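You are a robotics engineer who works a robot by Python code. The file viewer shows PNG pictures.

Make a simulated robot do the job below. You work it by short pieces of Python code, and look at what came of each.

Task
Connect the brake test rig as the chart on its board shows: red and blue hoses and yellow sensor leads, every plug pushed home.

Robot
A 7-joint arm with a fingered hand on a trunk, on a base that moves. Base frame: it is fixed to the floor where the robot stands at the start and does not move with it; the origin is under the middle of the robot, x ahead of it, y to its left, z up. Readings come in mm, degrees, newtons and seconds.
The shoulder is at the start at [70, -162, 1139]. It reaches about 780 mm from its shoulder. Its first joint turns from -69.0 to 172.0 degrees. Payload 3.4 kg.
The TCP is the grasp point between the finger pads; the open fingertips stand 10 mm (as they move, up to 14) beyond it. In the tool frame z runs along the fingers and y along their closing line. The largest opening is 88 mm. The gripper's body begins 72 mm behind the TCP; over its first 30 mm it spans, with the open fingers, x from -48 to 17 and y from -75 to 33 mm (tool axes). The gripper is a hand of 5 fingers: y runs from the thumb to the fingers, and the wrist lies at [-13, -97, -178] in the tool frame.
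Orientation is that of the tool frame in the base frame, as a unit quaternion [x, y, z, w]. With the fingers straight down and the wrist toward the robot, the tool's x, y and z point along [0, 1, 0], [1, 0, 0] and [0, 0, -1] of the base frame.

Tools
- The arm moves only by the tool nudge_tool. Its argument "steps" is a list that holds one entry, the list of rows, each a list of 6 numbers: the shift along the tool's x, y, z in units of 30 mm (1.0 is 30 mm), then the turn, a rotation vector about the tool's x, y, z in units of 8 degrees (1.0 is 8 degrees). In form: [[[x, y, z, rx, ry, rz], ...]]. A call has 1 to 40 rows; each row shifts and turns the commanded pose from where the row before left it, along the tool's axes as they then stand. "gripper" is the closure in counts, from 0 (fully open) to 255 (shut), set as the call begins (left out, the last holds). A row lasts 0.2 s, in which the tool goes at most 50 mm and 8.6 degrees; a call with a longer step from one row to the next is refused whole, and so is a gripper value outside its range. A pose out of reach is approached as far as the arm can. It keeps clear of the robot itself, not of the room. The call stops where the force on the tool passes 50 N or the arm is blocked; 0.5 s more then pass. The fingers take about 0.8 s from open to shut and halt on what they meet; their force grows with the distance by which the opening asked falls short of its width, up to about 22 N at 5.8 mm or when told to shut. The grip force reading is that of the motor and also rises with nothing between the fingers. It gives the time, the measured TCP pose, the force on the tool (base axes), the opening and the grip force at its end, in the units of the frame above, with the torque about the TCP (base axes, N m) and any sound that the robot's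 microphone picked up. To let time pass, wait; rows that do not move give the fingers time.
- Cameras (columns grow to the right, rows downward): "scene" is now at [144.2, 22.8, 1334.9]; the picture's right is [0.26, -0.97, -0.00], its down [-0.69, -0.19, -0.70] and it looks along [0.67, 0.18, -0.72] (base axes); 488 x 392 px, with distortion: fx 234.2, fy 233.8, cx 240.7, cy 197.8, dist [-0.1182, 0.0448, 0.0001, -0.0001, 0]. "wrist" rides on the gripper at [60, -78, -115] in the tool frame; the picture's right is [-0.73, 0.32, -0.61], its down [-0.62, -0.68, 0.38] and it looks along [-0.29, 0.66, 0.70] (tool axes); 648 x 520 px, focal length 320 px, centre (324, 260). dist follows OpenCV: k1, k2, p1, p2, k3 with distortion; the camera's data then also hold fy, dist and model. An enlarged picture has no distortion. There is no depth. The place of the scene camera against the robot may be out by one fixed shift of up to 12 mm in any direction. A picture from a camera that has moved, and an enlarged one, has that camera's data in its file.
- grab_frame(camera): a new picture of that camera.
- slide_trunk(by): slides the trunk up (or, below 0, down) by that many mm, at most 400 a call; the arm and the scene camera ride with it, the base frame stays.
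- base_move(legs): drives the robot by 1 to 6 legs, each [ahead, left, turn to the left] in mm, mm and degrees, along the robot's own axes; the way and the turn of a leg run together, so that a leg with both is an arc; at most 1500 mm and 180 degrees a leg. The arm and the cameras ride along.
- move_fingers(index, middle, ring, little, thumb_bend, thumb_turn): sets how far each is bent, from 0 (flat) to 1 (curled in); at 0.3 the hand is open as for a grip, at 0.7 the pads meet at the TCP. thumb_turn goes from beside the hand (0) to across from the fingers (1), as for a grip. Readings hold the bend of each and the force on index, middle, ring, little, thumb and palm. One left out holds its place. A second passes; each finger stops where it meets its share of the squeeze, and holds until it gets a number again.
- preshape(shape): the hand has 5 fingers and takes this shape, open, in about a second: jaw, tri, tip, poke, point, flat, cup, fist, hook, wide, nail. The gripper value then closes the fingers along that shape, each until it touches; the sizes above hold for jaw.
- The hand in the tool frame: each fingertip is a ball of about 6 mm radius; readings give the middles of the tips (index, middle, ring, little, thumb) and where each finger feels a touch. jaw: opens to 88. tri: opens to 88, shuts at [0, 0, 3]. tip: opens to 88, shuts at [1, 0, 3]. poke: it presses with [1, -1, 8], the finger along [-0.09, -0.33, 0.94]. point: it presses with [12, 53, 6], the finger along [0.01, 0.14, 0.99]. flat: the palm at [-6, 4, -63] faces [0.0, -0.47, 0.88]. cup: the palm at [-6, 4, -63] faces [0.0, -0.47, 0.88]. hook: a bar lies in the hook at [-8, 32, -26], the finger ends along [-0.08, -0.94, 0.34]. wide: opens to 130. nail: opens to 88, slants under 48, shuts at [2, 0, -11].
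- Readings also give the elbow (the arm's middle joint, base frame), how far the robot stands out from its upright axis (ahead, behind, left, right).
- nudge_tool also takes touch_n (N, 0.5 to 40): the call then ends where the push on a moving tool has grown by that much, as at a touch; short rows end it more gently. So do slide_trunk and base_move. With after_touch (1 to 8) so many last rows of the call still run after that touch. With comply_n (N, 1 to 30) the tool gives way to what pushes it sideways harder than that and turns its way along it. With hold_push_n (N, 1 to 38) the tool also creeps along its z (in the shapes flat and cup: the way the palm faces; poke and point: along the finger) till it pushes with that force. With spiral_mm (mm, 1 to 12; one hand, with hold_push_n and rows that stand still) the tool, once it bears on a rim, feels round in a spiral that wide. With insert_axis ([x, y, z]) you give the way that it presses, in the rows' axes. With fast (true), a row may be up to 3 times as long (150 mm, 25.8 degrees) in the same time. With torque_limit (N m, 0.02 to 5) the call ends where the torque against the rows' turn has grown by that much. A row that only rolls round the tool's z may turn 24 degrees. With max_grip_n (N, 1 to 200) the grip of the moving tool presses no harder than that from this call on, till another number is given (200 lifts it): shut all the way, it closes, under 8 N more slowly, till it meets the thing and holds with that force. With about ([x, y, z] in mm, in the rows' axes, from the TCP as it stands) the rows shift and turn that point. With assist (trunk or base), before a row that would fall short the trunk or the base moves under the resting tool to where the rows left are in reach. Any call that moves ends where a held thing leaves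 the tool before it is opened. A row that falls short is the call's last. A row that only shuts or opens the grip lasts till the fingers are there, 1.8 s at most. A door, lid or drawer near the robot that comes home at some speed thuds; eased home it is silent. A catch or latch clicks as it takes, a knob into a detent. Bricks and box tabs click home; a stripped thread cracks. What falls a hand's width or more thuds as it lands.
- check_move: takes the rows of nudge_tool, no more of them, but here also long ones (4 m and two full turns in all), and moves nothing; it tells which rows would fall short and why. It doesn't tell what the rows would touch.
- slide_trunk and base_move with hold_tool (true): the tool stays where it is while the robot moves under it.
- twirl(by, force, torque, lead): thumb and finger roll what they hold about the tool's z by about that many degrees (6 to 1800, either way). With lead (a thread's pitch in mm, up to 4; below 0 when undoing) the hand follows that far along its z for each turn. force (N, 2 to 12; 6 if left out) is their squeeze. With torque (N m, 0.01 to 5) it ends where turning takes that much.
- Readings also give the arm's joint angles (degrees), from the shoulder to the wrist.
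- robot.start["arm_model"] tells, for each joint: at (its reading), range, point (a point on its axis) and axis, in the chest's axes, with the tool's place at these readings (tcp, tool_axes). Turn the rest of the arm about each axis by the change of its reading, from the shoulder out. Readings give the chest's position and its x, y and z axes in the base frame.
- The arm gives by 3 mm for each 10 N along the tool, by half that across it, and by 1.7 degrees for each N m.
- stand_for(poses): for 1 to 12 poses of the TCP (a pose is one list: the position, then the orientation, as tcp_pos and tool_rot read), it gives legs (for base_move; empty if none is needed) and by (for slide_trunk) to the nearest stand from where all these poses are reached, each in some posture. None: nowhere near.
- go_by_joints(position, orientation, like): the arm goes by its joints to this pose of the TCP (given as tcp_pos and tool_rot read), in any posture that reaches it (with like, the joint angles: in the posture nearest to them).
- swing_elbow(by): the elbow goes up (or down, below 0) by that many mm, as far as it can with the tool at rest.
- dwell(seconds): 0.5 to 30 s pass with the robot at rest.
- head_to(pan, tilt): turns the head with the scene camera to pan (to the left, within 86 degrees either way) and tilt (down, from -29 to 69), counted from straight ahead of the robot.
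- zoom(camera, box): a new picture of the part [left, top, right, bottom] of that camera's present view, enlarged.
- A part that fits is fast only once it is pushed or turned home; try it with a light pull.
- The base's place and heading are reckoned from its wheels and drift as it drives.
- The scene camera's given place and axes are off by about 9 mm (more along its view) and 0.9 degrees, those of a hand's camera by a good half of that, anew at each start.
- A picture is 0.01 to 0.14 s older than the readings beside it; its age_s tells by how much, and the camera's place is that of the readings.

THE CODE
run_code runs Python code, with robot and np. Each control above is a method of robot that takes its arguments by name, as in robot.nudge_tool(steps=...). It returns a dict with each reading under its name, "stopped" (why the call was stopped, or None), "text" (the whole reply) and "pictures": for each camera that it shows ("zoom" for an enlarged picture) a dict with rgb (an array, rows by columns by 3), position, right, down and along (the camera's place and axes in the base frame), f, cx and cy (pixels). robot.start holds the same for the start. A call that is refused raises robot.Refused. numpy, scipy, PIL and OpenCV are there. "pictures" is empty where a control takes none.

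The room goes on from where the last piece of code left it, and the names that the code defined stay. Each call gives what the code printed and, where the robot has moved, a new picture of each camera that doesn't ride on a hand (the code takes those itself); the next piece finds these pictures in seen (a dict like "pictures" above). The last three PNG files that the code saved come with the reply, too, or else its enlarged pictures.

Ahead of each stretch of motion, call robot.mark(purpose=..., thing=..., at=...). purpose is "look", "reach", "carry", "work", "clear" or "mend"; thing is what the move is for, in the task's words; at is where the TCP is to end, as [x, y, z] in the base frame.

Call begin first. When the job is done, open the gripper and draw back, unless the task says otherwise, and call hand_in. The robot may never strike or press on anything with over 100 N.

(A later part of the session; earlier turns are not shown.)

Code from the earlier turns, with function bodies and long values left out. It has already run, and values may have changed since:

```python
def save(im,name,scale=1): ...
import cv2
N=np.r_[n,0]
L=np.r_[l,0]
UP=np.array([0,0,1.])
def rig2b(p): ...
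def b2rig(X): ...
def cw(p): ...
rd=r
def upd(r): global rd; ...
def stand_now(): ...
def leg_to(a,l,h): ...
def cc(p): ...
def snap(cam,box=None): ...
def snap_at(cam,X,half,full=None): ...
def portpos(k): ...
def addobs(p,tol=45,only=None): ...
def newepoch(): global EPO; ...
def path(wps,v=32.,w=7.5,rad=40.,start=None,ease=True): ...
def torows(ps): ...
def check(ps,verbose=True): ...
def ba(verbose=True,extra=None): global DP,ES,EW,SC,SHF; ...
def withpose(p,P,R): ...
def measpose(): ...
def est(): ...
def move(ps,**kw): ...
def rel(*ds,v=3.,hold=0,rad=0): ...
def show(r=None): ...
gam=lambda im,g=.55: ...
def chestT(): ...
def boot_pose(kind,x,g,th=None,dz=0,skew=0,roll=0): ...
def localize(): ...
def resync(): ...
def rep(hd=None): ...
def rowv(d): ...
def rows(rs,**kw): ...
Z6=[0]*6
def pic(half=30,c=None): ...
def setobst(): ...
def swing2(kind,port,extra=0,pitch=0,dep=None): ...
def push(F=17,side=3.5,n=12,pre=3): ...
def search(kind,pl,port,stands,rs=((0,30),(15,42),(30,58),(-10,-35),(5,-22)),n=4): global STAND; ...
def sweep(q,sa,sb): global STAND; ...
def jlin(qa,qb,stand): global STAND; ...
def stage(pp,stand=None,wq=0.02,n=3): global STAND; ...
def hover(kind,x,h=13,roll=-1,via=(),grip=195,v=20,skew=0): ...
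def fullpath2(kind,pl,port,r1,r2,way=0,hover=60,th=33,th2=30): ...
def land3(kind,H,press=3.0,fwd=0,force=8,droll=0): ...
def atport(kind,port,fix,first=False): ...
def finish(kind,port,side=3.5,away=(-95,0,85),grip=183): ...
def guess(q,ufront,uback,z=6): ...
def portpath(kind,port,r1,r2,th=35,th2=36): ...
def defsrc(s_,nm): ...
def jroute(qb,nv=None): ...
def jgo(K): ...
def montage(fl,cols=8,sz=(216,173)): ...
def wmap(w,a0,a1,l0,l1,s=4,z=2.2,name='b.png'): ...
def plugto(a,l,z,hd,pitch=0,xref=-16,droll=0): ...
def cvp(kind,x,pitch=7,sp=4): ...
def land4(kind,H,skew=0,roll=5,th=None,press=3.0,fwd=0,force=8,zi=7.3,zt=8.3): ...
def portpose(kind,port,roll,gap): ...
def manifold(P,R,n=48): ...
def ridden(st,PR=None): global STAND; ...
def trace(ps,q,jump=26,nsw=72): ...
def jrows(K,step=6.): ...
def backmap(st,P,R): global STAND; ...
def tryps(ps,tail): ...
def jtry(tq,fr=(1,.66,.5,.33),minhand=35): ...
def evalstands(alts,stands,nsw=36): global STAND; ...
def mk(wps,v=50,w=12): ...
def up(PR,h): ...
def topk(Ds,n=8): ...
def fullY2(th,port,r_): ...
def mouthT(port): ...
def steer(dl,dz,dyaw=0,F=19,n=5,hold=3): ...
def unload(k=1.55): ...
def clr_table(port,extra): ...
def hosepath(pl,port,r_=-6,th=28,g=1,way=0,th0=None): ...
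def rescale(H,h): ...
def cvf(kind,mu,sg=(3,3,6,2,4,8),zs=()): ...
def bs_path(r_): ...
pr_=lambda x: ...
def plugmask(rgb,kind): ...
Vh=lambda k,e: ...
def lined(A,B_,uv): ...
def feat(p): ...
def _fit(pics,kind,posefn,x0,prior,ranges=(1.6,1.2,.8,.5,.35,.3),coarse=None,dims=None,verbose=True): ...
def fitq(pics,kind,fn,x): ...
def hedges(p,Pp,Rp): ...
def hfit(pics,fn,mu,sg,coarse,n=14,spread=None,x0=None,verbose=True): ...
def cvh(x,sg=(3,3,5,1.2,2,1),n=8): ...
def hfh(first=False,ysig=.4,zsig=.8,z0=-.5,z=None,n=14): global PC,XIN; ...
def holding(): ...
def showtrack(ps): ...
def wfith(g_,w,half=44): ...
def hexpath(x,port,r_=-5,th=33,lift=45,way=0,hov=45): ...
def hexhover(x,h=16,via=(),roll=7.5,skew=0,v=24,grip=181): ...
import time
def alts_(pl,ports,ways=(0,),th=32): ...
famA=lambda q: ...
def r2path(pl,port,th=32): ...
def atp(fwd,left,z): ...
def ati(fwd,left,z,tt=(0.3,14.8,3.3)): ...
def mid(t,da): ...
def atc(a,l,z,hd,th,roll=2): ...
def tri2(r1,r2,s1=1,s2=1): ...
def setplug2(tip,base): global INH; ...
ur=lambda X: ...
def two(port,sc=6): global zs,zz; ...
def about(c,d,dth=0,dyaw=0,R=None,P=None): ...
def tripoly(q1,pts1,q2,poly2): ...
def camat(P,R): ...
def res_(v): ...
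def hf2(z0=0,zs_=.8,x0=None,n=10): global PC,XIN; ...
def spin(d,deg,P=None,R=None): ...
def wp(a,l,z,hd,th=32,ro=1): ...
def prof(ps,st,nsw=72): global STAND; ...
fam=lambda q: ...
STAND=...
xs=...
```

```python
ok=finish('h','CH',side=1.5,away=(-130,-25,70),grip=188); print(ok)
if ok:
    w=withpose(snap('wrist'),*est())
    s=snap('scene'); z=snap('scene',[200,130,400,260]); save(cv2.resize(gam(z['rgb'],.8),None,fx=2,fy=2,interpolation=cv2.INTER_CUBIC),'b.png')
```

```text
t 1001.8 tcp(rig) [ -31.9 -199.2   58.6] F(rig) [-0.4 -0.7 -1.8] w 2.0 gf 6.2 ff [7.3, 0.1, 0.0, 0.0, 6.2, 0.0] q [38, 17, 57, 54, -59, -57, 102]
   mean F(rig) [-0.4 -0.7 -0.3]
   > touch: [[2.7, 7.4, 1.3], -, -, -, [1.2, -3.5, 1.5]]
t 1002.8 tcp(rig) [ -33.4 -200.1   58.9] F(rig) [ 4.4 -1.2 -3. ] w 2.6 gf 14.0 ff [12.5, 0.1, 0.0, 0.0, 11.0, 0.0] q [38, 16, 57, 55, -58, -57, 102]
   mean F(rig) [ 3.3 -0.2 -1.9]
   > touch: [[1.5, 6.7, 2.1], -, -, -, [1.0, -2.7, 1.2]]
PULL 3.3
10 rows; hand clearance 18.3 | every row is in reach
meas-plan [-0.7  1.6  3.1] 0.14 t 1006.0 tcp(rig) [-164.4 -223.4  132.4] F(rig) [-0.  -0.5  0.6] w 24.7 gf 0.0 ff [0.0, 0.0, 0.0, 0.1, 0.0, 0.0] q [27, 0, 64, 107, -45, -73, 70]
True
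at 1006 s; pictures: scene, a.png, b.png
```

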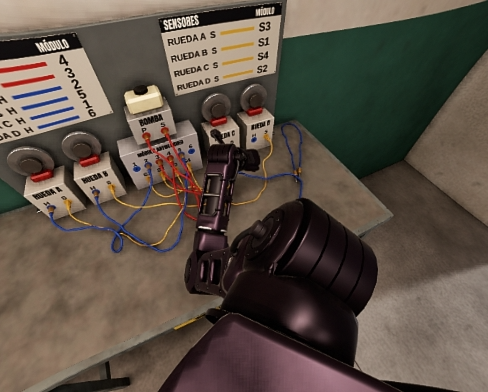

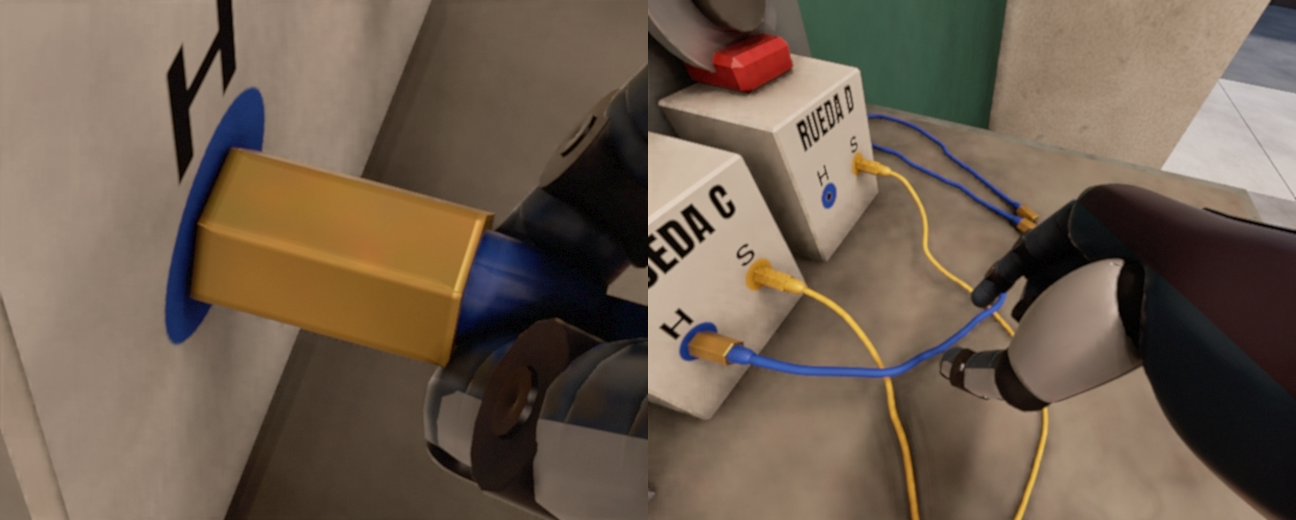

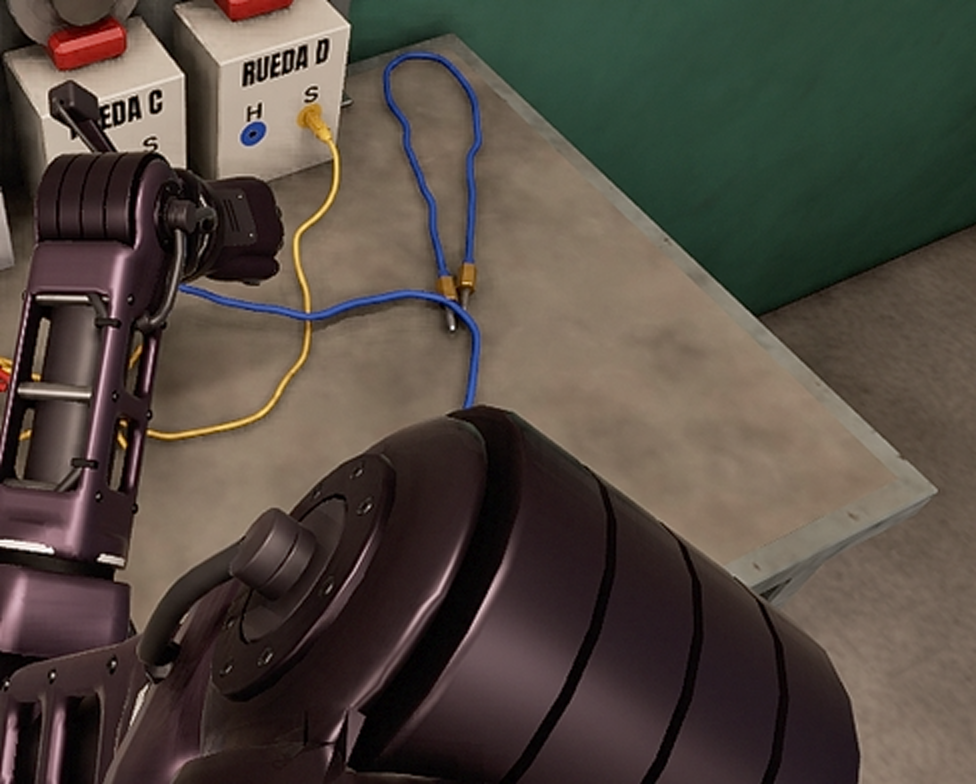

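```python
Ht=wp(-392,-312,95,104)
robot.mark(purpose='reach',thing='free plug of the blue hose from C H',at=Ht[0].tolist())
ps=path([wp(-290,-275,120,55),Ht],start=est(),v=32,w=7.5)
showtrack(ps)
if check(ps):
    move(ps,gripper=190); w=withpose(snap('wrist'),*est()); save(gam(w['rgb'],.75),'a.png')
```

```text
margin 5 [[50, -6, 89, 109, -45, -52, 41], [105, 45, 136, 121, -19, -69, -98], [146, 75, 100, 105, -75, -70, -126], [158, 83, 84, 88, -101, -76, -129]]
17 rows; hand clearance 97.6 | every row is in reach
meas-plan [ 0.2 -0.2 -1.8] 0.26 t 1010.4 tcp(rig) [-390.7 -314.2   94.9] F(rig) [ 0.  -0.9  0.8] w 23.9 gf 0.1 ff [0.0, 0.0, 0.0, 0.1, 0.0, 0.0] q [-53, 21, 69, 89, 102, -73, -35]
at 1010 s; pictures: scene, a.png
```

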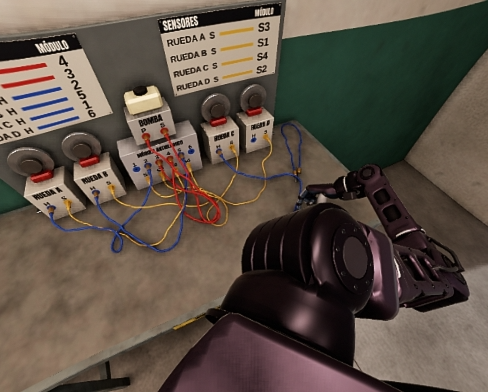

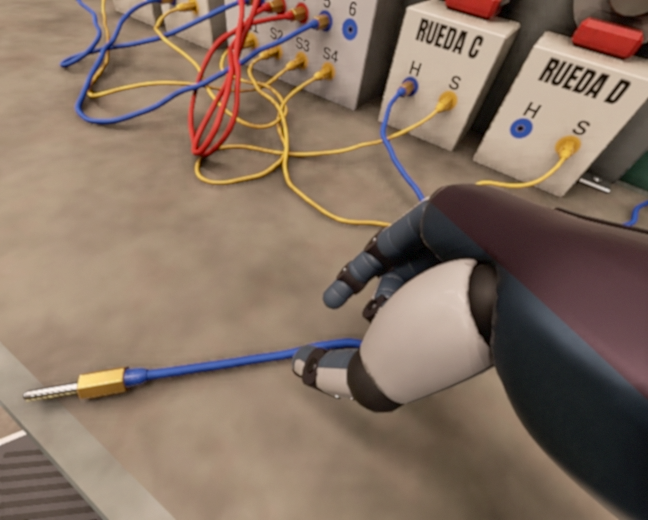

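```python
gb=pinguess(w,(24,397),(78,389)); print(np.round(gb,1))
xb,ib=wfith(gb,w); save(ib,'a.png')
wmap(w,-560,-100,-480,-60,s=2,name='b.png')
```

```text
[-459.8 -209.8  135.2]
   82.0 [-458.5 -208.5  136.9   -0.7   -1.2   -0. ]
   22.3 [-459.7 -210.   136.8   -0.7   -0.5   -0.2]
at 1010 s; pictures: a.png, b.png
```

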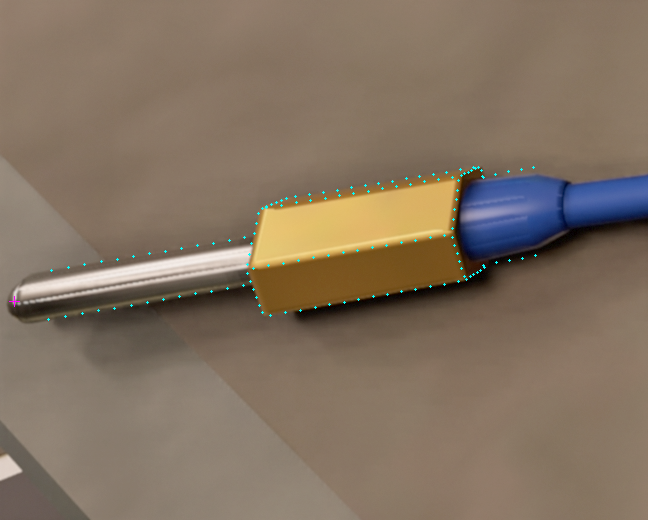

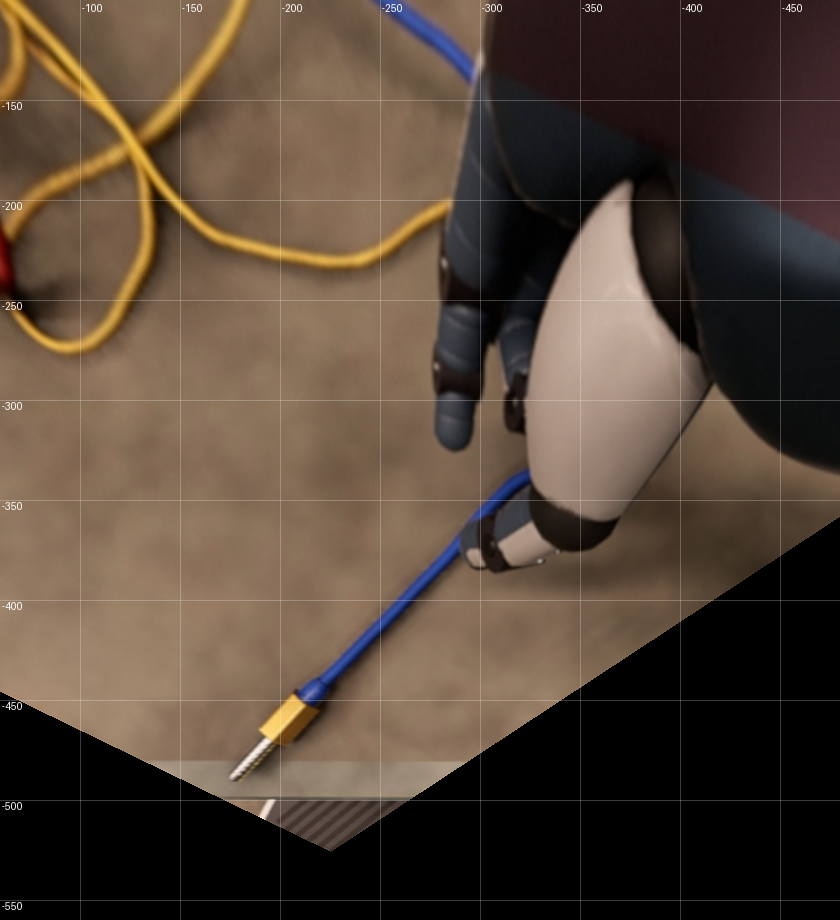

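```python
Bb=(-445.3,-220.8)
pk=mk([wp(*Bb,50,137),wp(*Bb,7.5,137),wp(*Bb,30,137),wp(-440,-130,30,100),wp(-400,-40,30,68)],v=40,w=10)
sn=stand_now(); print(np.round(sn))
ps=path([pk[0]],start=est(),v=30); showtrack(ps+pk[1:]); check(ps+pk[1:])
print(prof(pk,tuple(sn)))
pb1=mk([wp(*Bb,50,137),wp(*Bb,7.5,137),wp(*Bb,30,137),wp(-440,-130,30,100),wp(-400,-20,40,65),wp(-310,60,70,36),wp(-190,112,125,5,28,-4),wp(-100,100,118,-5,25,-8),wp(-72,100,98,-8,22,-8),wp(-52,100,98,-8,22,-8),wp(-25,100,98,-4,32,-8)],v=30,w=7)
stands=[(a,l,h,z) for a in (-720,-770,-820) for l in range(-50,351,50) for h in range(15,91,15) for z in (380,430,480,530)]
t0=time.time(); Db=evalstands([('b',pb1)],stands,nsw=48); _=topk([Db],8); print(time.time()-t0)
Dk=evalfam([('k',pk)],stands,fam); _=topk([Dk],10)
```

```text
[-764.   11.   39.  455.]
margin 7 [[-57, 23, 65, 89, 107, -70, -38], [-58, 27, 50, 95, 107, -73, -53], [-49, 8, 52, 108, 88, -67, -34], [-48, 3, 16, 131, -3, -40, 71]]
16 rows; hand clearance 14.7 | would fall short: row 14, 16 (row 14: the arm would meet the robot's body; short by 12.0 mm and 4.0 degrees; another posture of the arm reaches the last pose; with assist the robot looks for a place from which the rows are in reach)
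([28, 23, 28, 29, 28, 19, 22, 19, 15, 13], 7, array([[-56.911,  27.343,  49.065,  94.542, 106.219, -74.092, -53.921],
       [-54.045,  29.134,  42.524,  87.028, 107.433, -70.426, -59.98 ],
       [-56.066,  27.013,  45.424,  92.814, 106.399, -69.479, -54.591],
       [-52.313,  17.93 ,  49.291, 100.   ,  97.553, -68.14 , -44.008],
       [-51.086,  11.049,  49.67 , 107.008,  90.76 , -63.004, -34.346],
       [-46.822,   1.723,  52.026, 113.671,  80.497, -62.284, -25.167],
       [-50.665,   0.495,  44.098, 119.691,  72.219, -48.769, -11.385],
       [-52.302,   1.291,  35.048, 124.732,  53.698, -37.945,  11.376],
       [-50.136,  -0.147,  27.81 , 128.569,  28.169, -36.125,  37.27 ],
       [-46.456,  -1.137,  19.873, 130.796,   2.614, -40.286,  62.014]]))
(-770, 100, 60, 480) [(-6, 'b')]
       [-70  54 -30  43  35  82  58] [ 63  20 111  41  36  47 -47]
(-770, 50, 75, 480) [(-6, 'b')]
       [-71  45 -41  45  51  86  52] [ 58  33 114  39  42  50 -48]
(-770, 0, 75, 480) [(-6, 'b')]
       [-68  59 -58  66  69  85  38] [ 59  38 127  20  21  61 -35]
(-770, 150, 45, 430) [(-7, 'b')]
       [-70  42  45  53 137 -85 -86] [  64    4   87   50 -121  -51  117]
(-770, 50, 60, 480) [(-7, 'b')]
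       [-64  69 -56  65  60  80  42] [ 64  23 117  25  22  58 -36]
(-770, 200, 30, 430) [(-7, 'b')]
       [-63  70   7  43 167 -84 -99] [  62   -1   69   37 -111  -58  120]
(-770, 100, 60, 430) [(-8, 'b')]
       [-73  24  55  57 131 -86 -83] [  65   15   97   54 -124  -49  117]
(-770, 200, 30, 380) [(-8, 'b')]
       [ 161   86   91   55 -141  -88 -122] [ 87  -3 126  49   0  43 -44]
7.04166579246521
(-820, 0, 30, 530) [(24, 'k')]
       [-37  52  10  74 122 -57 -64] [-37  52  10  74 122 -57 -64]
(-820, -50, 30, 530) [(24, 'k')]
       [-33  44  14  83 106 -57 -52] [-33  44  14  83 106 -57 -52]
(-820, -50, 30, 480) [(24, 'k')]
       [-42  49  20  94 108 -55 -44] [-42  49  20  94 108 -55 -44]
(-820, 0, 30, 480) [(20, 'k')]
       [-46  51  23  86 117 -59 -55] [-46  51  23  86 117 -59 -55]
(-720, -50, 15, 480) [(19, 'k')]
       [-39  43  13 109  92 -60 -37] [-39  43  13 109  92 -60 -37]
(-720, 50, 15, 480) [(19, 'k')]
       [-47  54  18  93 114 -61 -58] [-47  54  18  93 114 -61 -58]
(-720, 0, 15, 480) [(19, 'k')]
       [-46  56  11 102 111 -51 -51] [-46  56  11 102 111 -51 -51]
(-770, -50, 30, 530) [(18, 'k')]
       [-45  45  13  91 111 -49 -55] [-45  45  13  91 111 -49 -55]
(-770, -50, 30, 480) [(17, 'k')]
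       [-49  39  27 102 101 -58 -43] [-49  39  27 102 101 -58 -43]
(-820, 50, 30, 480) [(17, 'k')]
       [-48  54  24  75 126 -64 -65] [-48  54  24  75 126 -64 -65]
at 1010 s; pictures: scene
```

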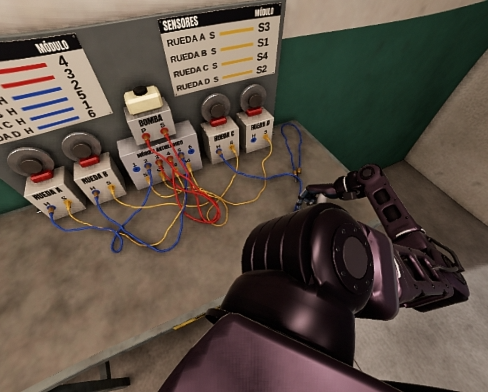

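```python
def rel2(PR,s0,s1):
    global STAND
    try:
        STAND=s0; c0,R0=chestT(); STAND=s1; c1,R1=chestT()
    finally: STAND=None
    return c1+R1@R0.T@(PR[0]-c0),R1@R0.T@PR[1]
sn=tuple(stand_now()); res=[]
tail=[wp(-190,108,122,-5,28,-4),wp(-100,100,118,-12,22,-6),wp(-72,100,98,-18,18,-6),wp(-50,100,98,-18,18,-6),wp(-48,100,98,-4,33,-6),wp(-28,100,98,-4,33,-6)]
t0=time.time()
for st in [(a,l,h,sn[3]) for a in (-720,-760,-800) for l in (200,250,300,350,380) for h in (20,30,40,50,60)]:
    best=(-99,)
    for A_ in [(-400,-230,95),(-380,-260,80),(-350,-230,70),(-340,-280,70),(-380,-200,75)]:
        A=wp(A_[0],A_[1],34,A_[2]); B=rel2(A,sn,st); b_=b2rig(B[0]); hb=A_[2]+st[2]-sn[2]
        if not(-440<b_[0]<-315 and -60<b_[1]<90): continue
        ps=mk([B,wp(-290,85,80,hb*.35)]+tail,v=30,w=7)
        m=evalfam([(0,ps)],[st],lambda q:q[0]<20 and q[2]>10 and q[5]<0,nsw=48)[st]
        if m[0]>best[0]: best=(m[0],st,A_,b_.round(),round(hb),m[2])
    if len(best)>1: res.append(best)
res.sort(key=lambda t:-t[0]); print(time.time()-t0)
for r in res[:10]: print(round(r[0]),np.round(r[1]),r[2],r[3],r[4],r[5][0].round())
```

```text
9.705642938613892
7 [-760.  350.   40.  455.] (-380, -260, 80) [-371.   83.   36.] 81 [-58.  16.  50. 100.  93. -37. -12.]
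4 [-720.  380.   30.  455.] (-400, -230, 95) [-398.   82.   36.] 86 [-61.  19.  46. 101. 103. -41. -27.]
3 [-760.  300.   40.  455.] (-400, -230, 95) [-391.   62.   36.] 96 [-61.  19.  46. 101. 103. -41. -27.]
2 [-720.  350.   40.  455.] (-380, -260, 80) [-331.   83.   36.] 81 [-62.  19.  46. 100.  98. -30. -13.]
0 [-720.  350.   30.  455.] (-350, -230, 70) [-350.   44.   36.] 61 [-65.  26.  36. 108.  54. -15.  44.]
-1 [-720.  380.   20.  455.] (-350, -230, 70) [-408.   14.   36.] 51 [-65.  26.  36. 108.  54. -15.  44.]
-1 [-760.  250.   50.  455.] (-400, -230, 95) [-355.   80.   36.] 106 [-65.  23.  42. 101. 110. -35. -30.]
-1 [-760.  250.   40.  455.] (-380, -260, 80) [-371.  -17.   36.] 81 [-66.  23.  42. 100. 105. -24. -16.]
-2 [-720.  350.   20.  455.] (-350, -230, 70) [-408.  -16.   36.] 51 [-65.  26.  36. 108.  54. -15.  44.]
-3 [-720.  300.   40.  455.] (-400, -230, 95) [-351.   62.   36.] 96 [-68.  27.  39. 101. 118. -29. -34.]
at 1010 s; pictures: none, as the robot has not moved
```

```python
res=[]; t0=time.time()
pk0=mk([wp(*Bb,50,137),wp(*Bb,7.5,137),wp(*Bb,30,137),wp(-400,-240,34,95)],v=40,w=10)
for zc in (490,525):
    s0=sn[:3]+(zc,); print(zc,'pick',round(evalfam([(0,pk0)],[s0],fam)[s0][0]))
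    for st in [(a,l,h,zc) for a in (-720,-760,-800) for l in (250,300,350,380) for h in (30,40,50,60)]:
        best=(-99,)
        for A_ in [(-400,-230,95),(-380,-260,80),(-350,-280,80),(-330,-300,70),(-380,-300,90)]:
            A=wp(A_[0],A_[1],34,A_[2]); B=rel2(A,s0,st); b_=b2rig(B[0]); hb=A_[2]+st[2]-sn[2]
            if not(-440<b_[0]<-305 and -60<b_[1]<100): continue
            ps=mk([B,wp(-270,85,85,hb*.35)]+tail,v=30,w=7)
            m=evalfam([(0,ps)],[st],lambda q:q[0]<20 and q[2]>10 and q[5]<0,nsw=48)[st]
            if m[0]>best[0]: best=(m[0],st,A_,b_.round(),round(hb),m[2],ps)
        if len(best)>1: res.append(best)
res.sort(key=lambda t:-t[0]); print(time.time()-t0)
for r in res[:10]: print(round(r[0]),np.round(r[1]),r[2],r[3],r[4],r[5][0].round())
o,b,qs=prof(res[0][6],res[0][1]); print(o,b); print(qs.round().astype(int))
```

```text
490 pick 9
525 pick 13
12.05687665939331
11 [-720  380   40  525] (-380, -300, 90) [-330.   73.   36.] 91 [-54.  30.  36.  70. 132. -40. -55.]
9 [-760  300   50  490] (-380, -300, 90) [-323.   65.   36.] 101 [-55.  25.  47.  79. 116. -45. -42.]
9 [-720  380   40  490] (-380, -300, 90) [-330.   73.   36.] 91 [-55.  25.  47.  79. 116. -45. -42.]
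9 [-720  380   30  525] (-330, -300, 70) [-341.    2.   36.] 61 [-45.  22.  46.  77.  98. -30. -19.]
7 [-720  350   30  525] (-330, -300, 70) [-341.  -28.   36.] 61 [-42.  19.  51.  77.  92. -35. -18.]
7 [-720  350   40  525] (-380, -260, 80) [-331.   83.   36.] 81 [-58.  27.  30.  85. 130. -20. -44.]
6 [-720  380   30  490] (-380, -300, 90) [-390.   10.   36.] 81 [-58.  28.  42.  79. 124. -40. -46.]
5 [-720  350   40  490] (-380, -260, 80) [-331.   83.   36.] 81 [-59.  21.  41.  93. 106. -27. -23.]
4 [-760  250   50  490] (-400, -230, 95) [-355.   80.   36.] 106 [-61.  25.  36.  94. 116. -32. -39.]
4 [-720  350   30  490] (-380, -260, 80) [-384.   19.   36.] 71 [-59.  21.  41.  93. 106. -27. -23.]
[24, 25, 28, 31, 28, 28, 27, 26, 28, 28, 28, 23, 24, 23, 23, 26, 28, 32, 38, 34, 40, 39, 37, 39] 13
[[ -42   20   55   70  103  -55  -45]
 [ -41   16   59   75   95  -53  -35]
 [ -38   12   63   81   87  -51  -26]
 [ -35    8   66   86   77  -50  -17]
 [ -35    5   66   90   70  -47   -6]
 [ -37    5   63   95   62  -41    8]
 [ -39    5   59   99   50  -37   26]
 [ -37    3   58  103   37  -38   41]
 [ -38    5   54  106   23  -39   61]
 [ -35    4   53  109   12  -45   72]
 [ -31    5   52  111    1  -53   81]
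 [ -23    3   53  111   -7  -60   82]
 [ -12    0   58  111  -17  -65   79]
 [  -4   -1   59  109  -27  -68   80]
 [  29   -8   86  106  -43  -51   56]
 [  39   -4   92   98  -54  -45   57]
 [  54    2  105   89  -72  -33   59]
 [  54    7  102   78  -88  -36   75]
 [  56   14  103   60 -107  -42   95]
 [  57   24  109   40 -125  -48  111]
 [  56   20  106   47 -118  -41  106]
 [  56   16  108   56 -111  -30   98]
 [  55   14  109   62 -100  -20   87]
 [  51   16  104   56 -101  -23   93]]
at 1010 s; pictures: none, as the robot has not moved
```

```python
for st in [(-745,330,46,505),(-735,330,48,510),(-750,310,52,505),(-730,350,45,515)]:
    s0=sn[:3]+(st[3],); A=wp(-390,-295,34,92); B=rel2(A,s0,st); hb=92+st[2]-sn[2]
    ps=mk([B,wp(-280,85,80,hb*.45)]+tail,v=30,w=7); o,b,qs=prof(ps,st); print(st,b2rig(B[0]).round(),round(hb),b,min(o),qs[:,3].min().round(),qs[0].round(),qs[-5].round())
    print('   pick',prof(mk([wp(*Bb,50,137),wp(*Bb,7.5,137),wp(*Bb,30,137),A],v=30,w=7),s0)[1])
```

```text
(-745, 330, 46, 505) [-336.   69.   36.] 99 11 20 38.0 [-45.  18.  58.  76. 100. -58. -41.] [  60.   28.  111.   38. -129.  -53.  114.]
   pick 21
(-735, 330, 48, 510) [-317.   83.   36.] 101 10 21 45.0 [-44.  18.  57.  75. 101. -57. -43.] [  59.   26.  112.   45. -126.  -49.  110.]
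   pick 21
(-750, 310, 52, 505) [-316.   93.   36.] 105 11 21 38.0 [-45.  18.  58.  76. 100. -58. -41.] [  55.   31.  107.   38. -119.  -56.  112.]
   pick 21
(-730, 350, 45, 515) [-325.   82.   36.] 98 11 22 43.0 [-44.  18.  56.  73. 102. -57. -44.] [  59.   26.  112.   43. -128.  -49.  111.]
   pick 21
at 1010 s; pictures: none, as the robot has not moved
```

```python
S1=(-742,330,46,508); BACK=18.5
Pn,Rn=boot_pose('h',xb,1,dz=14,roll=1.5)
robot.mark(purpose='reach',thing='free plug of the blue hose from C H',at=(Pn-UP*14).tolist())
upd(robot.slide_trunk(by=float(S1[3]-stand_now()[3]))); resync(); show()
ps=path([(Pn+UP*35,Rn),(Pn,Rn)],start=est(),v=26,rad=25)
showtrack(ps)
if check(ps+[(Pn-UP*17,Rn)]):
    move(ps,gripper=190); H=cvh(xb,sg=(3,3,5,.6,2,1))
```

```text
t 1011.7 tcp(rig) [-390.7 -313.8  146.3] F(rig) [-0.6 -0.3 -0.2] w 23.9 gf 0.0 ff [0.0, 0.1, 0.1, 0.1, 0.0, 0.1] q [-53, 21, 70, 89, 102, -73, -34]
margin 9 [[-57, 23, 65, 89, 107, -70, -38], [-54, 25, 54, 88, 106, -72, -51], [-52, 30, 39, 83, 108, -68, -63], [-50, 31, 35, 79, 109, -67, -66]]
10 rows; hand clearance 6.5 | every row is in reach
meas-plan [-0.6 -0.9 -0.8] 0.59 t 1013.9 tcp(rig) [-444.  -222.8   22.6] F(rig) [1.  0.7 1. ] w 23.9 gf 0.1 ff [0.0, 0.0, 0.1, 0.0, 0.1, 0.1] q [-48, 29, 37, 78, 106, -69, -66]
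   77.9 [-459.2 -209.4  137.2   -0.5   -1.6   -0.1]
boot - pinch (along,left,up) [  0.89   0.34 -13.45] yaw -0.1
at 1014 s; pictures: scene, a.png
```

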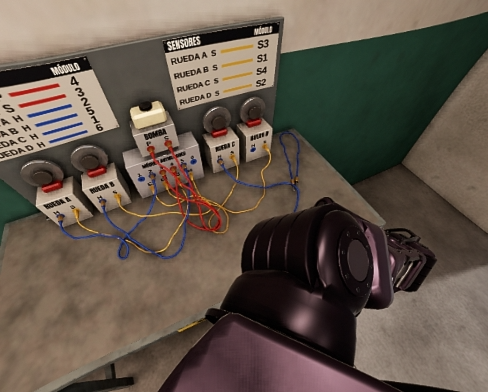

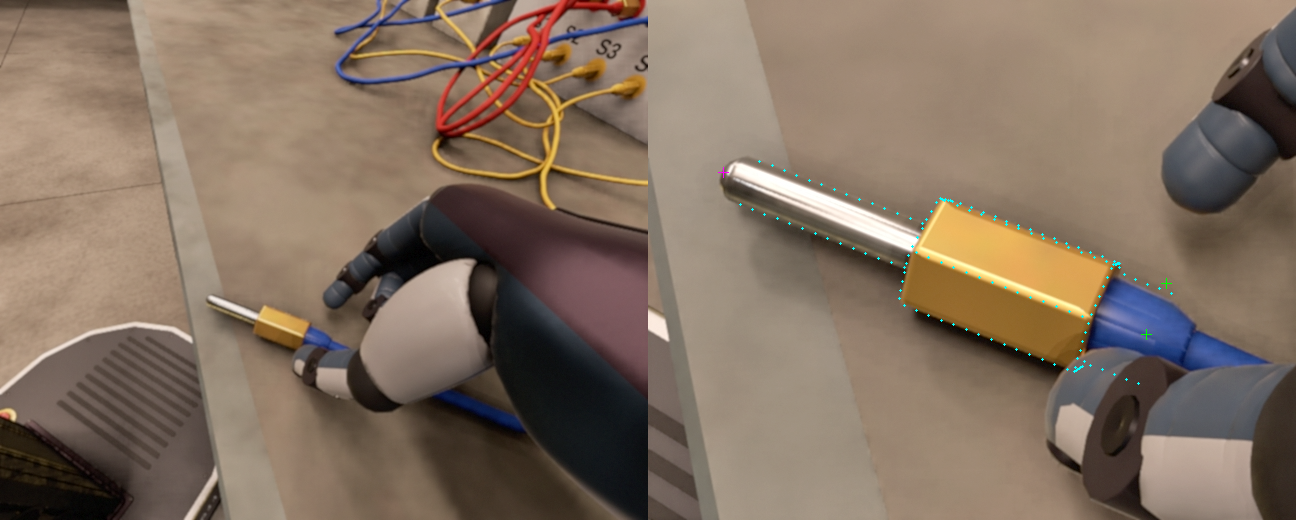

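```python
sn=tuple(stand_now()); S1=S1[:3]+(sn[3],)
for A_ in [(-415,-240,105),(-410,-255,100),(-400,-265,98),(-420,-225,112)]:
    A=wp(A_[0],A_[1],34,A_[2]); B=rel2(A,sn,S1); hb=A_[2]+S1[2]-sn[2]
    ps=mk([B,wp(-275,100,82,hb*.45)]+tail,v=30,w=7); o,b,qs=prof(ps,S1); print(A_,b2rig(B[0]).round(),round(hb),b,min(o),qs[0].round(),qs[5].round(),qs[9].round())
    print('    ',robot.check_move(steps=[torows(path([boot_pose('h',xb,1,dz=25,roll=1.5),A]+[rel2(p,S1,sn) for p in ps[1:]],start=est(),v=48,w=8.5,rad=0,ease=False))[:40]])['text'][:120])
```

```text
(-415, -240, 105) [-364.  121.   36.] 112 10 22 [-46.  15.  53.  85.  97. -61. -44.] [-38.   3.  64. 100.  71. -51.  -7.] [-39.   4.  57. 110.  33. -42.  48.]
     every row is in reach
fingertips at the last pose, as now bent (base frame): [[722.0, -122.0, 982.0], [691.0, -101.0, 10
(-410, -255, 100) [-357.  106.   36.] 107 11 20 [-47.  16.  53.  83.  99. -58. -43.] [-41.   4.  61. 101.  68. -45.   2.] [-41.   5.  53. 112.  22. -43.  64.]
     every row is in reach
fingertips at the last pose, as now bent (base frame): [[722.0, -122.0, 982.0], [691.0, -101.0, 10
(-400, -265, 98) [-346.   98.   36.] 105 11 21 [-44.  15.  57.  81.  96. -61. -42.] [-41.   4.  61. 101.  67. -44.   4.] [-40.   5.  52. 113.  20. -44.  66.]
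     every row is in reach
fingertips at the last pose, as now bent (base frame): [[722.0, -122.0, 982.0], [691.0, -101.0, 10
(-420, -225, 112) [-370.  135.   36.] 119 10 22 [-47.  17.  50.  85.  99. -63. -47.] [-38.   4.  64.  98.  75. -56. -15.] [-40.   4.  58. 108.  44. -41.  35.]
     every row is in reach
fingertips at the last pose, as now bent (base frame): [[722.0, -122.0, 982.0], [691.0, -101.0, 10
at 1014 s; pictures: scene
```

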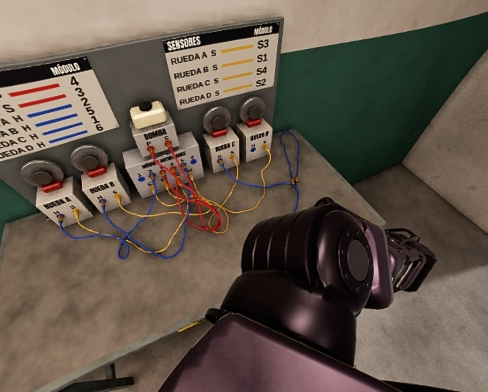

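```python
pick(H,'1','blue hose plug to port 1',roll=1.5)
```

```text
6 rows; hand clearance 5.8 | every row is in reach
meas-plan [0.1 0.7 2. ] 0.42 t 1015.6 tcp(rig) [-443.3 -221.8    6.7] F(rig) [-0.6 -0.2  3. ] w 22.2 gf 0.5 ff [3.0, 0.0, 0.0, 0.0, 4.2, 0.1] q [-46, 28, 36, 76, 105, -68, -68]
   mean F(rig) [ 0.3 -0.2  6.9]
   > touch: [[0.0, 7.0, 3.1], -, -, -, [-1.5, -8.3, 5.2]]
  tip 0 [0.6 9.9 1.2] z 6.45 touch(along,left,up) [ 0.5  2.9 -1.9] f 3.0
  tip 4 [  1.7 -10.1   1.2] z 7.53 touch(along,left,up) [-0.6 -1.7 -5.1] f 4.2
t 1017.1 tcp(rig) [-443.1 -222.1    8.1] F(rig) [ 1. -1.  6.] w 11.6 gf 9.9 ff [8.5, 0.2, 0.0, 0.1, 10.2, 0.0] q [-46, 28, 36, 76, 105, -68, -67]
   mean F(rig) [-0.1 -0.3  5. ]
   > touch: [[1.3, 5.9, 3.4], -, -, -, [1.1, -5.8, 4.2]]
  tip 0 [1.5 9.  1.6] z 8.08 touch(along,left,up) [ 0.8  3.1 -1.6] f 8.5
  tip 4 [ 1.5 -9.   2.7] z 7.6 touch(along,left,up) [ 0.4 -3.2 -1.6] f 10.2
t 1018.5 tcp(rig) [-444.5 -219.4   38.3] F(rig) [-1.1 -0.1 -0.9] w 8.5 gf 5.7 ff [4.8, 0.0, 0.2, 0.0, 4.9, 0.1] q [-51, 28, 39, 84, 106, -68, -62]
   > touch: [[-0.1, 6.0, 4.2], -, -, -, [-0.7, -3.3, 3.0]]
  tip 0 [2.  8.6 3.3] z 36.64 touch(along,left,up) [-1.3  2.7 -1.8] f 4.8
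  tip 4 [ 0.7 -8.3  2.3] z 37.26 touch(along,left,up) [-0.9 -5.  -1.5] f 4.9
   76.7 [ 0.1  0.2 -1.   7.3 -1.7 -3.1]
   75.4 [ 0.1  0.4 -1.2  6.9 -1.1  3.4]
   74.6 [ 0.1  0.2 -1.   5.9  0.6 -4.2]
plug axis [-0.809  0.587  0.029] centre [-460.  -206.8   34.6] in tool [15.5 -1.4 13.5]
  PC [0.13 1.17 3.36]
at 1018 s; pictures: scene, a.png
```

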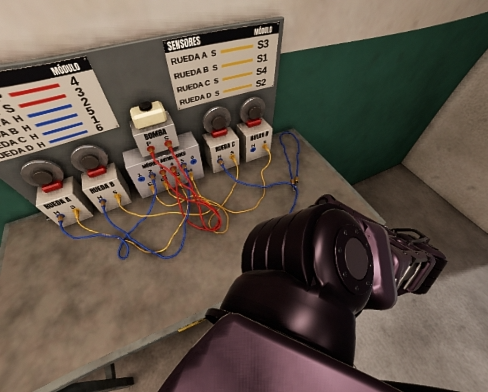

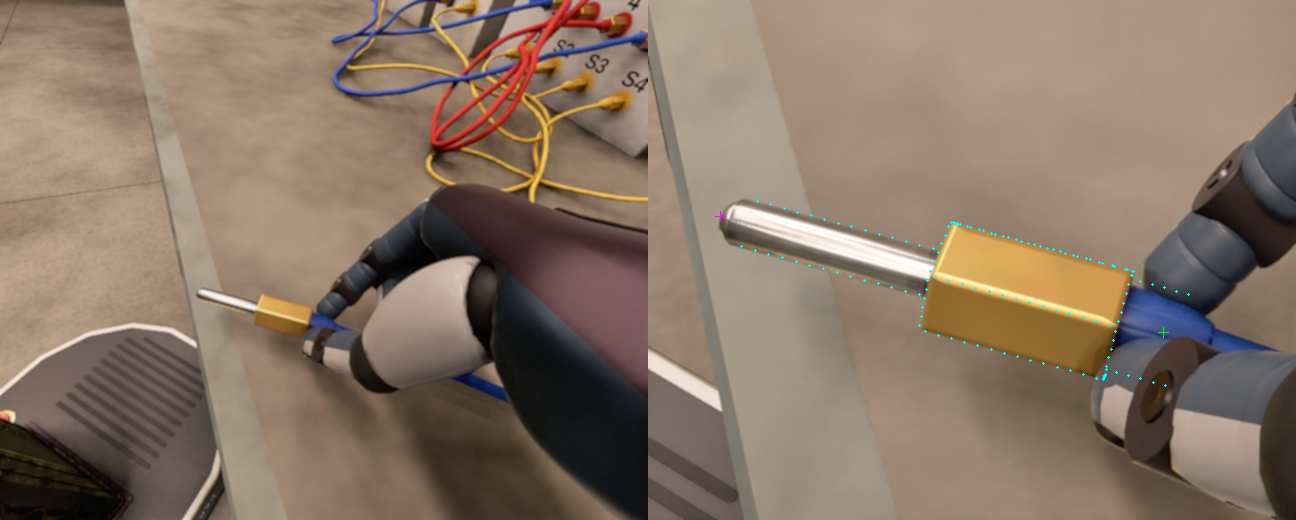

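```python
A=wp(-415,-238,26,106,32,1.5)
ps=path([A],start=est(),v=14,w=6.5)
robot.mark(purpose='carry',thing='blue hose plug to port 1',at=(portpos('1')-N*72).tolist())
if check(ps):
    r=move(ps); rep(106)
    if not r.get('stopped'):
        lg=leg_to(*S1[:3]); print(lg); r=upd(robot.base_move(legs=[lg])); resync(); show(); rep(112); print(np.round(stand_now(),1))
im=hfh(); w=snap('wrist'); save(np.hstack([gam(w['rgb'],.8),im]),'a.png')
```

```text
7 rows; hand clearance 28.4 | every row is in reach
meas-plan [ 0.7 -0.9 -0.7] 0.1 t 1020.2 tcp(rig) [-412.9 -241.5   26.7] F(rig) [ 0.5  0.6 -1.4] w 8.5 gf 6.3 ff [4.9, 0.0, 0.1, 0.0, 5.0, 0.0] q [-51, 20, 45, 84, 105, -53, -47]
   > touch: [[0.3, 6.8, 4.4], -, -, -, [-0.4, -4.2, 3.0]]
  tip 0 [2.  8.6 3.3] z 25.77 touch(along,left,up) [-0.9  1.8 -1.8] f 4.9
  tip 4 [ 0.7 -8.3  2.3] z 26.37 touch(along,left,up) [-0.6 -4.1 -1.3] f 5.0
[232.8, 220.0, 6.8]
t 1022.8 tcp(rig) [-366.5  123.9   26.8] F(rig) [ 0.5 -0.4  0.2] w 8.5 gf 5.8 ff [4.8, 0.0, 0.0, 0.0, 5.0, 0.1] q [-51, 19, 45, 84, 105, -53, -47]
   > touch: [[0.1, 6.6, 4.4], -, -, -, [-0.3, -4.6, 3.3]]
  tip 0 [2.  8.6 3.3] z 25.77 touch(along,left,up) [-1.1  2.  -1.9] f 4.8
  tip 4 [ 0.7 -8.3  2.3] z 26.44 touch(along,left,up) [-0.3 -3.7 -1.5] f 5.0
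[-742.8  333.5   46.   507.7]
   78.5 [-0.2  0.2 -0.8  6.7 -0.9 -4. ]
   76.6 [-0.2  0.5 -1.1  6.3 -0.4  4.2]
   74.4 [-0.2  0.2 -0.8  5.9  0.5 -4.1]
plug axis [-0.488  0.873  0.014] centre [-376.2  142.3   23.6] in tool [15.4 -1.4 13.5]
  PC [0.26 1.02 3.47]
at 1023 s; pictures: scene, a.png
```

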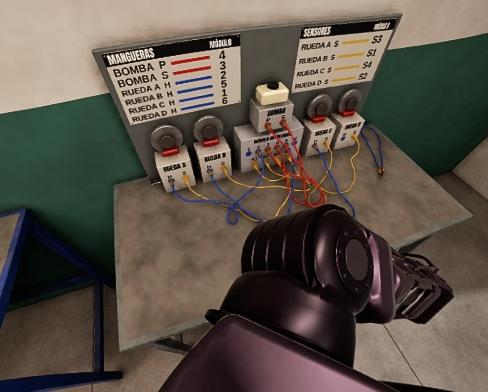

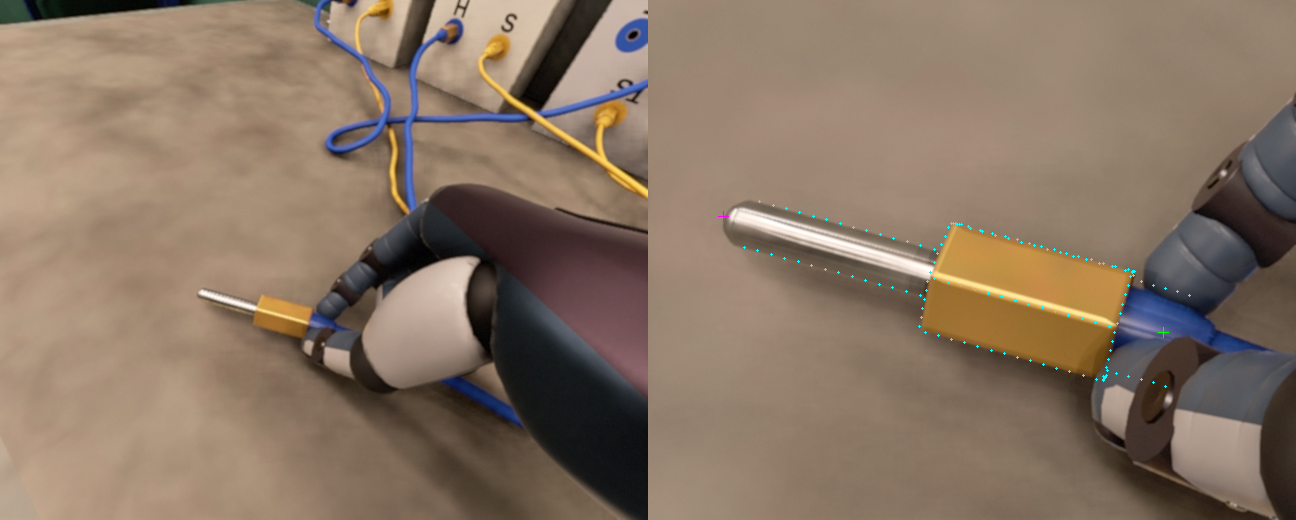

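```python
newepoch(); localize(); w=withpose(snap('wrist'),*measpose())
zz=withpose(snap_at('wrist',portpos('1'),40,w),*measpose()); print(addobs(zz,only=['1'])); ba(); resync(); print(np.round(stand_now(),1),b2rig(est()[0]))
w=withpose(snap('wrist'),*est())
s=snap('scene'); z=snap_at('scene',rig2b([-170,20,50]),300,s); save(cv2.resize(gam(z['rgb'],.8),None,fx=2,fy=2,interpolation=cv2.INTER_CUBIC),'b.png')
zw=withpose(snap('wrist',[324,0,648,260]),*est()); save(gam(zw['rgb'],.8),'c.png')
```

```text
[]
[('1', -3.0, 0.3)]
[('DH', -3.1, 0.3)]
rig [716.109 212.736 880.589  16.119] +- [2.034 1.518 0.927 0.148] sc 0.0015 cost 54.2 779
 ES [ -6.775   2.914 -23.891  -0.687  -0.05    0.339   0.   ] [ 2.121 -0.898  1.952] 
 EW [-2.473 -0.734  7.073 -0.024 -0.143 -0.11   0.001] +- [0.288 0.302 0.454 0.048 0.044 0.036 0.001]
stand [-743.2  330.5   46.   507.6]
[('1', np.float64(-3.2), np.float64(0.4))]
rig [715.132 213.708 880.295  16.136] +- [1.813 0.844 0.689 0.147] sc 0.0015 cost 54.8 783
 ES [ -6.73    2.966 -23.898  -0.695  -0.051   0.335   0.   ] [ 2.218 -0.844  2.064] 
 EW [-2.469 -0.735  7.019 -0.021 -0.138 -0.113  0.001] +- [0.286 0.303 0.451 0.048 0.044 0.035 0.001]
[-742.4  329.5   46.   507.9] [-366.725  120.076   27.229]
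at 1023 s; pictures: z.png, b.png, c.png
```

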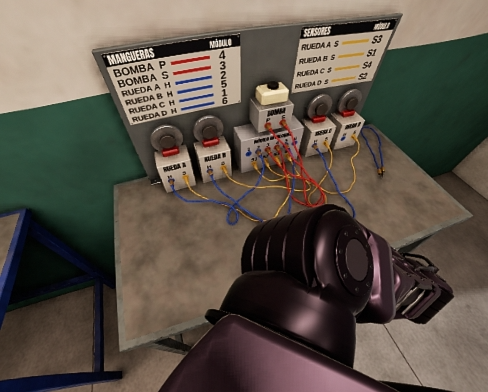

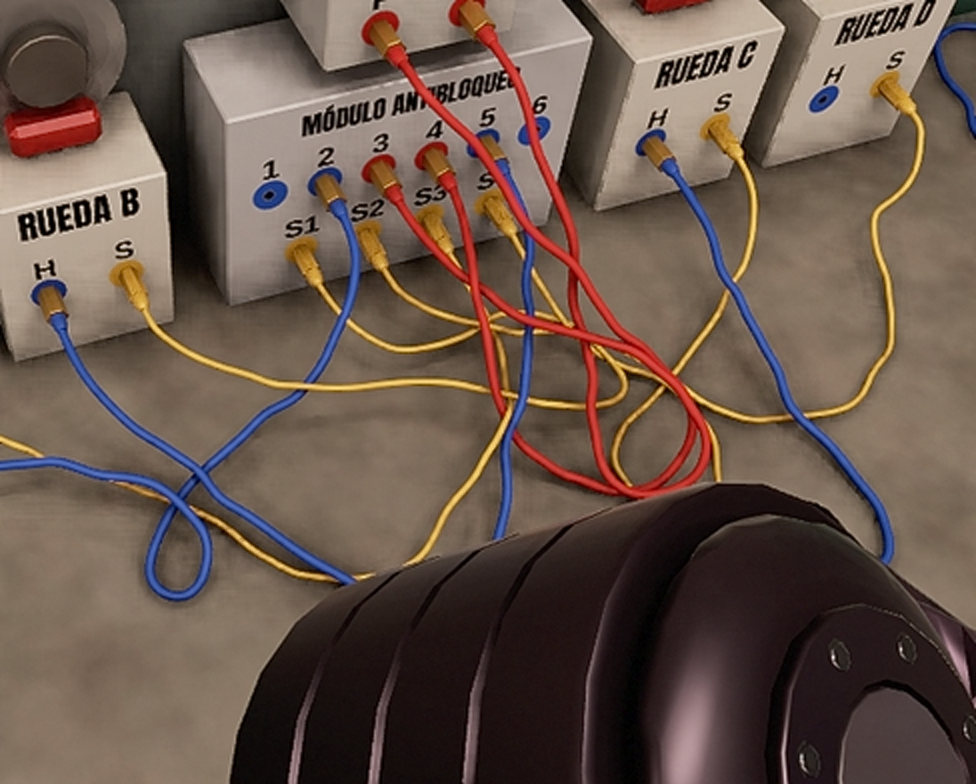

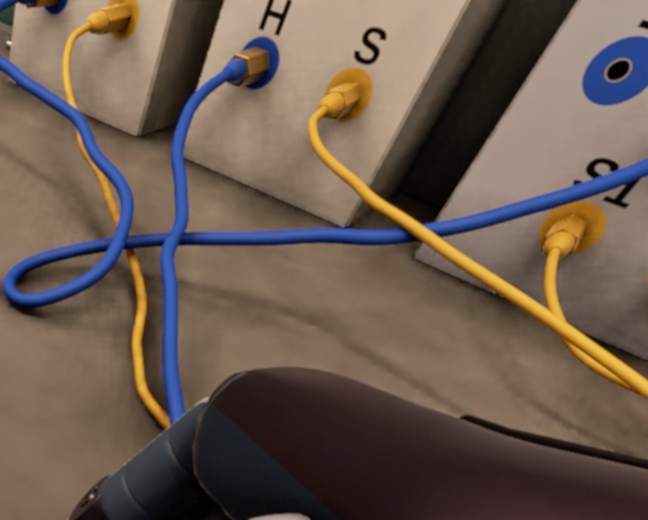

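```python
print('hose 2'); B2h=tripoly(cw(zw),[(645,167),(570,193),(500,214),(430,232),(350,236),(260,238),(175,239)],cc(z),np.array([(338,208),(354,245),(353,295),(332,350),(300,396),(265,414),(205,468),(165,520)])/2)
print('BS'); BSh=tripoly(cw(zw),[(340,170),(380,205),(430,238),(500,285),(560,325),(630,378)],cc(z),np.array([(147,315),(180,348),(230,370),(280,385),(330,388),(430,382),(500,394),(580,405)])/2)
print('BH'); tripoly(cw(zw),[(178,160),(178,230),(170,300),(176,400)],cc(z),np.array([(62,330),(90,385),(140,435),(200,470),(225,500),(290,540),(350,578)])/2);
```

```text
hose 2
(645, 167) [-83.  71.  86.] 0.1
(570, 193) [-104.   85.   76.] 0.1
(500, 214) [-119.  100.   67.] 0.1
(430, 232) [-128.  117.   56.] 0.2
(350, 236) [-134.  141.   45.] 0.0
(260, 238) [-142.  173.   33.] 0.1
(175, 239) [-156.  204.   23.] 0.2
BS
(340, 170) [-97. 166.  54.] 0.1
(380, 205) [-124.  139.   56.] 0.0
(430, 238) [-135.  115.   56.] 0.0
(500, 285) [-143.   85.   54.] 0.3
(560, 325) [-147.   62.   51.] 0.2
(630, 378) [-152.   36.   47.] 0.2
BH
(178, 160) [-120.  231.   40.] 0.1
(178, 230) [-170.  198.   34.] 0.1
(170, 300) [-228.  168.   38.] 0.1
(176, 400) [-259.  142.   27.] 0.9
at 1023 s; pictures: none, as the robot has not moved
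```

```python
E_=aimtip('1',15,-6,0,-6)
ps=path([plugto(-345,122,42,92,-1),plugto(-288,116,74,55,-1),plugto(-205,107,100,16,-1,droll=-3),plugto(-125,101,104,-3,0,droll=-7),E_],start=est(),v=24,w=6.5,rad=45)
robot.mark(purpose='carry',thing='blue hose plug to port 1',at=E_[0].tolist())
showtrack(ps); print(b2rig(E_[0]),np.degrees(np.arctan2(E_[1][:,2]@N,-E_[1][:,2]@UP)),np.degrees(np.arctan2(E_[1][:,1]@N,-E_[1][:,1]@L)))
if check(ps+[(E_[0]+N*25,E_[1])]):
    r=move(ps); rep()
    if not r.get('stopped'): e=tipchk('1',['1'],z0=-1.5,zsig=1.2)
    else: save(gam(snap('wrist')['rgb'],.8),'a.png')
```

```text
margin 14 [[-46, 14, 52, 85, 96, -59, -43], [-46, 3, 51, 109, 44, -35, 37], [-9, 0, 56, 111, -22, -67, 85], [40, 9, 82, 69, -81, -49, 100]]
[-76.211 107.885 101.596] 30.35935481258466 -12.690618377867171
25 rows; hand clearance 19.0 | would fall short: row 11 (row 11: the arm would meet the robot's body; short by 5.0 mm and 3.0 degrees; another posture of the arm reaches the last pose; with assist the robot looks for a place from which the rows are in reach)
at 1023 s; pictures: scene
```

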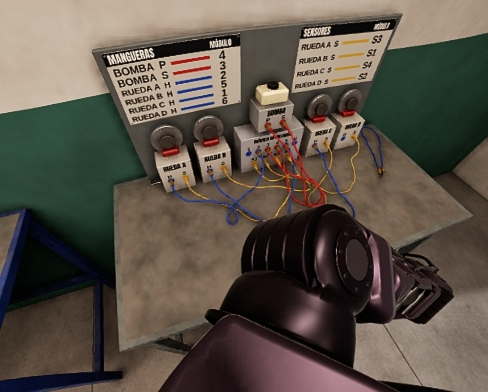

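```python
var={'a':[(-330,115,48,94),(-268,106,80,60),(-190,100,100,20),(-120,100,104,-2)],
     'b':[(-325,105,50,92),(-262,92,84,56),(-190,92,102,18),(-120,100,104,-2)],
     'c':[(-315,112,56,96),(-245,104,88,62),(-175,100,102,22),(-118,101,104,0)]}
PS={}
for k,v_ in var.items():
    PS[k]=path([plugto(*p,-1,droll=d) for p,d in zip(v_,(0,0,-3,-7))]+[E_],start=est(),v=24,w=6.5,rad=45); print(k,end=' '); check(PS[k]+[(E_[0]+N*25,E_[1])])
```

```text
a 24 rows; hand clearance 19.0 | every row is in reach
b 24 rows; hand clearance 19.0 | every row is in reach
c 24 rows; hand clearance 19.0 | every row is in reach
at 1023 s; pictures: scene
```

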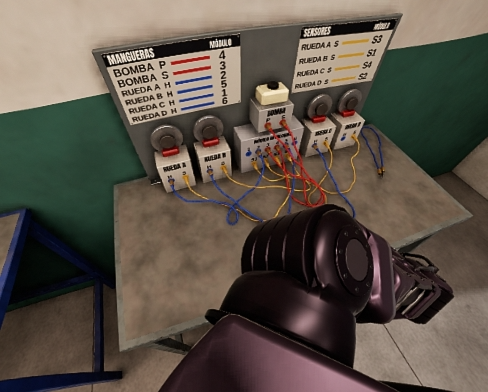

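```python
r=move(PS['a']); rep()
if not r.get('stopped'): e=tipchk('1',['1'],z0=-1.5,zsig=1.2)
else: save(gam(snap('wrist')['rgb'],.8),'a.png')
```

```text
STOPPED: stopped in row 21: the held thing left the tool; the commanded pose is now the measured one
meas-plan [-66.9  -4.    5.8] 10.26 t 1027.2 tcp(rig) [-142.7  103.6  107.5] F(rig) [-0.1  0.2 -0.7] w 0.1 gf 10.0 ff [0.1, 0.0, 0.0, 0.0, 0.0, 0.1] q [14, 2, 64, 95, -44, -64, 87]
  tip 0 [0.9 5.4 4.3] z 105.39 touch(along,left,up) None f 0.1
  tip 4 [-1.8 -4.8  3.2] z 104.22 touch(along,left,up) None f 0.0
at 1027 s; pictures: scene, a.png
```

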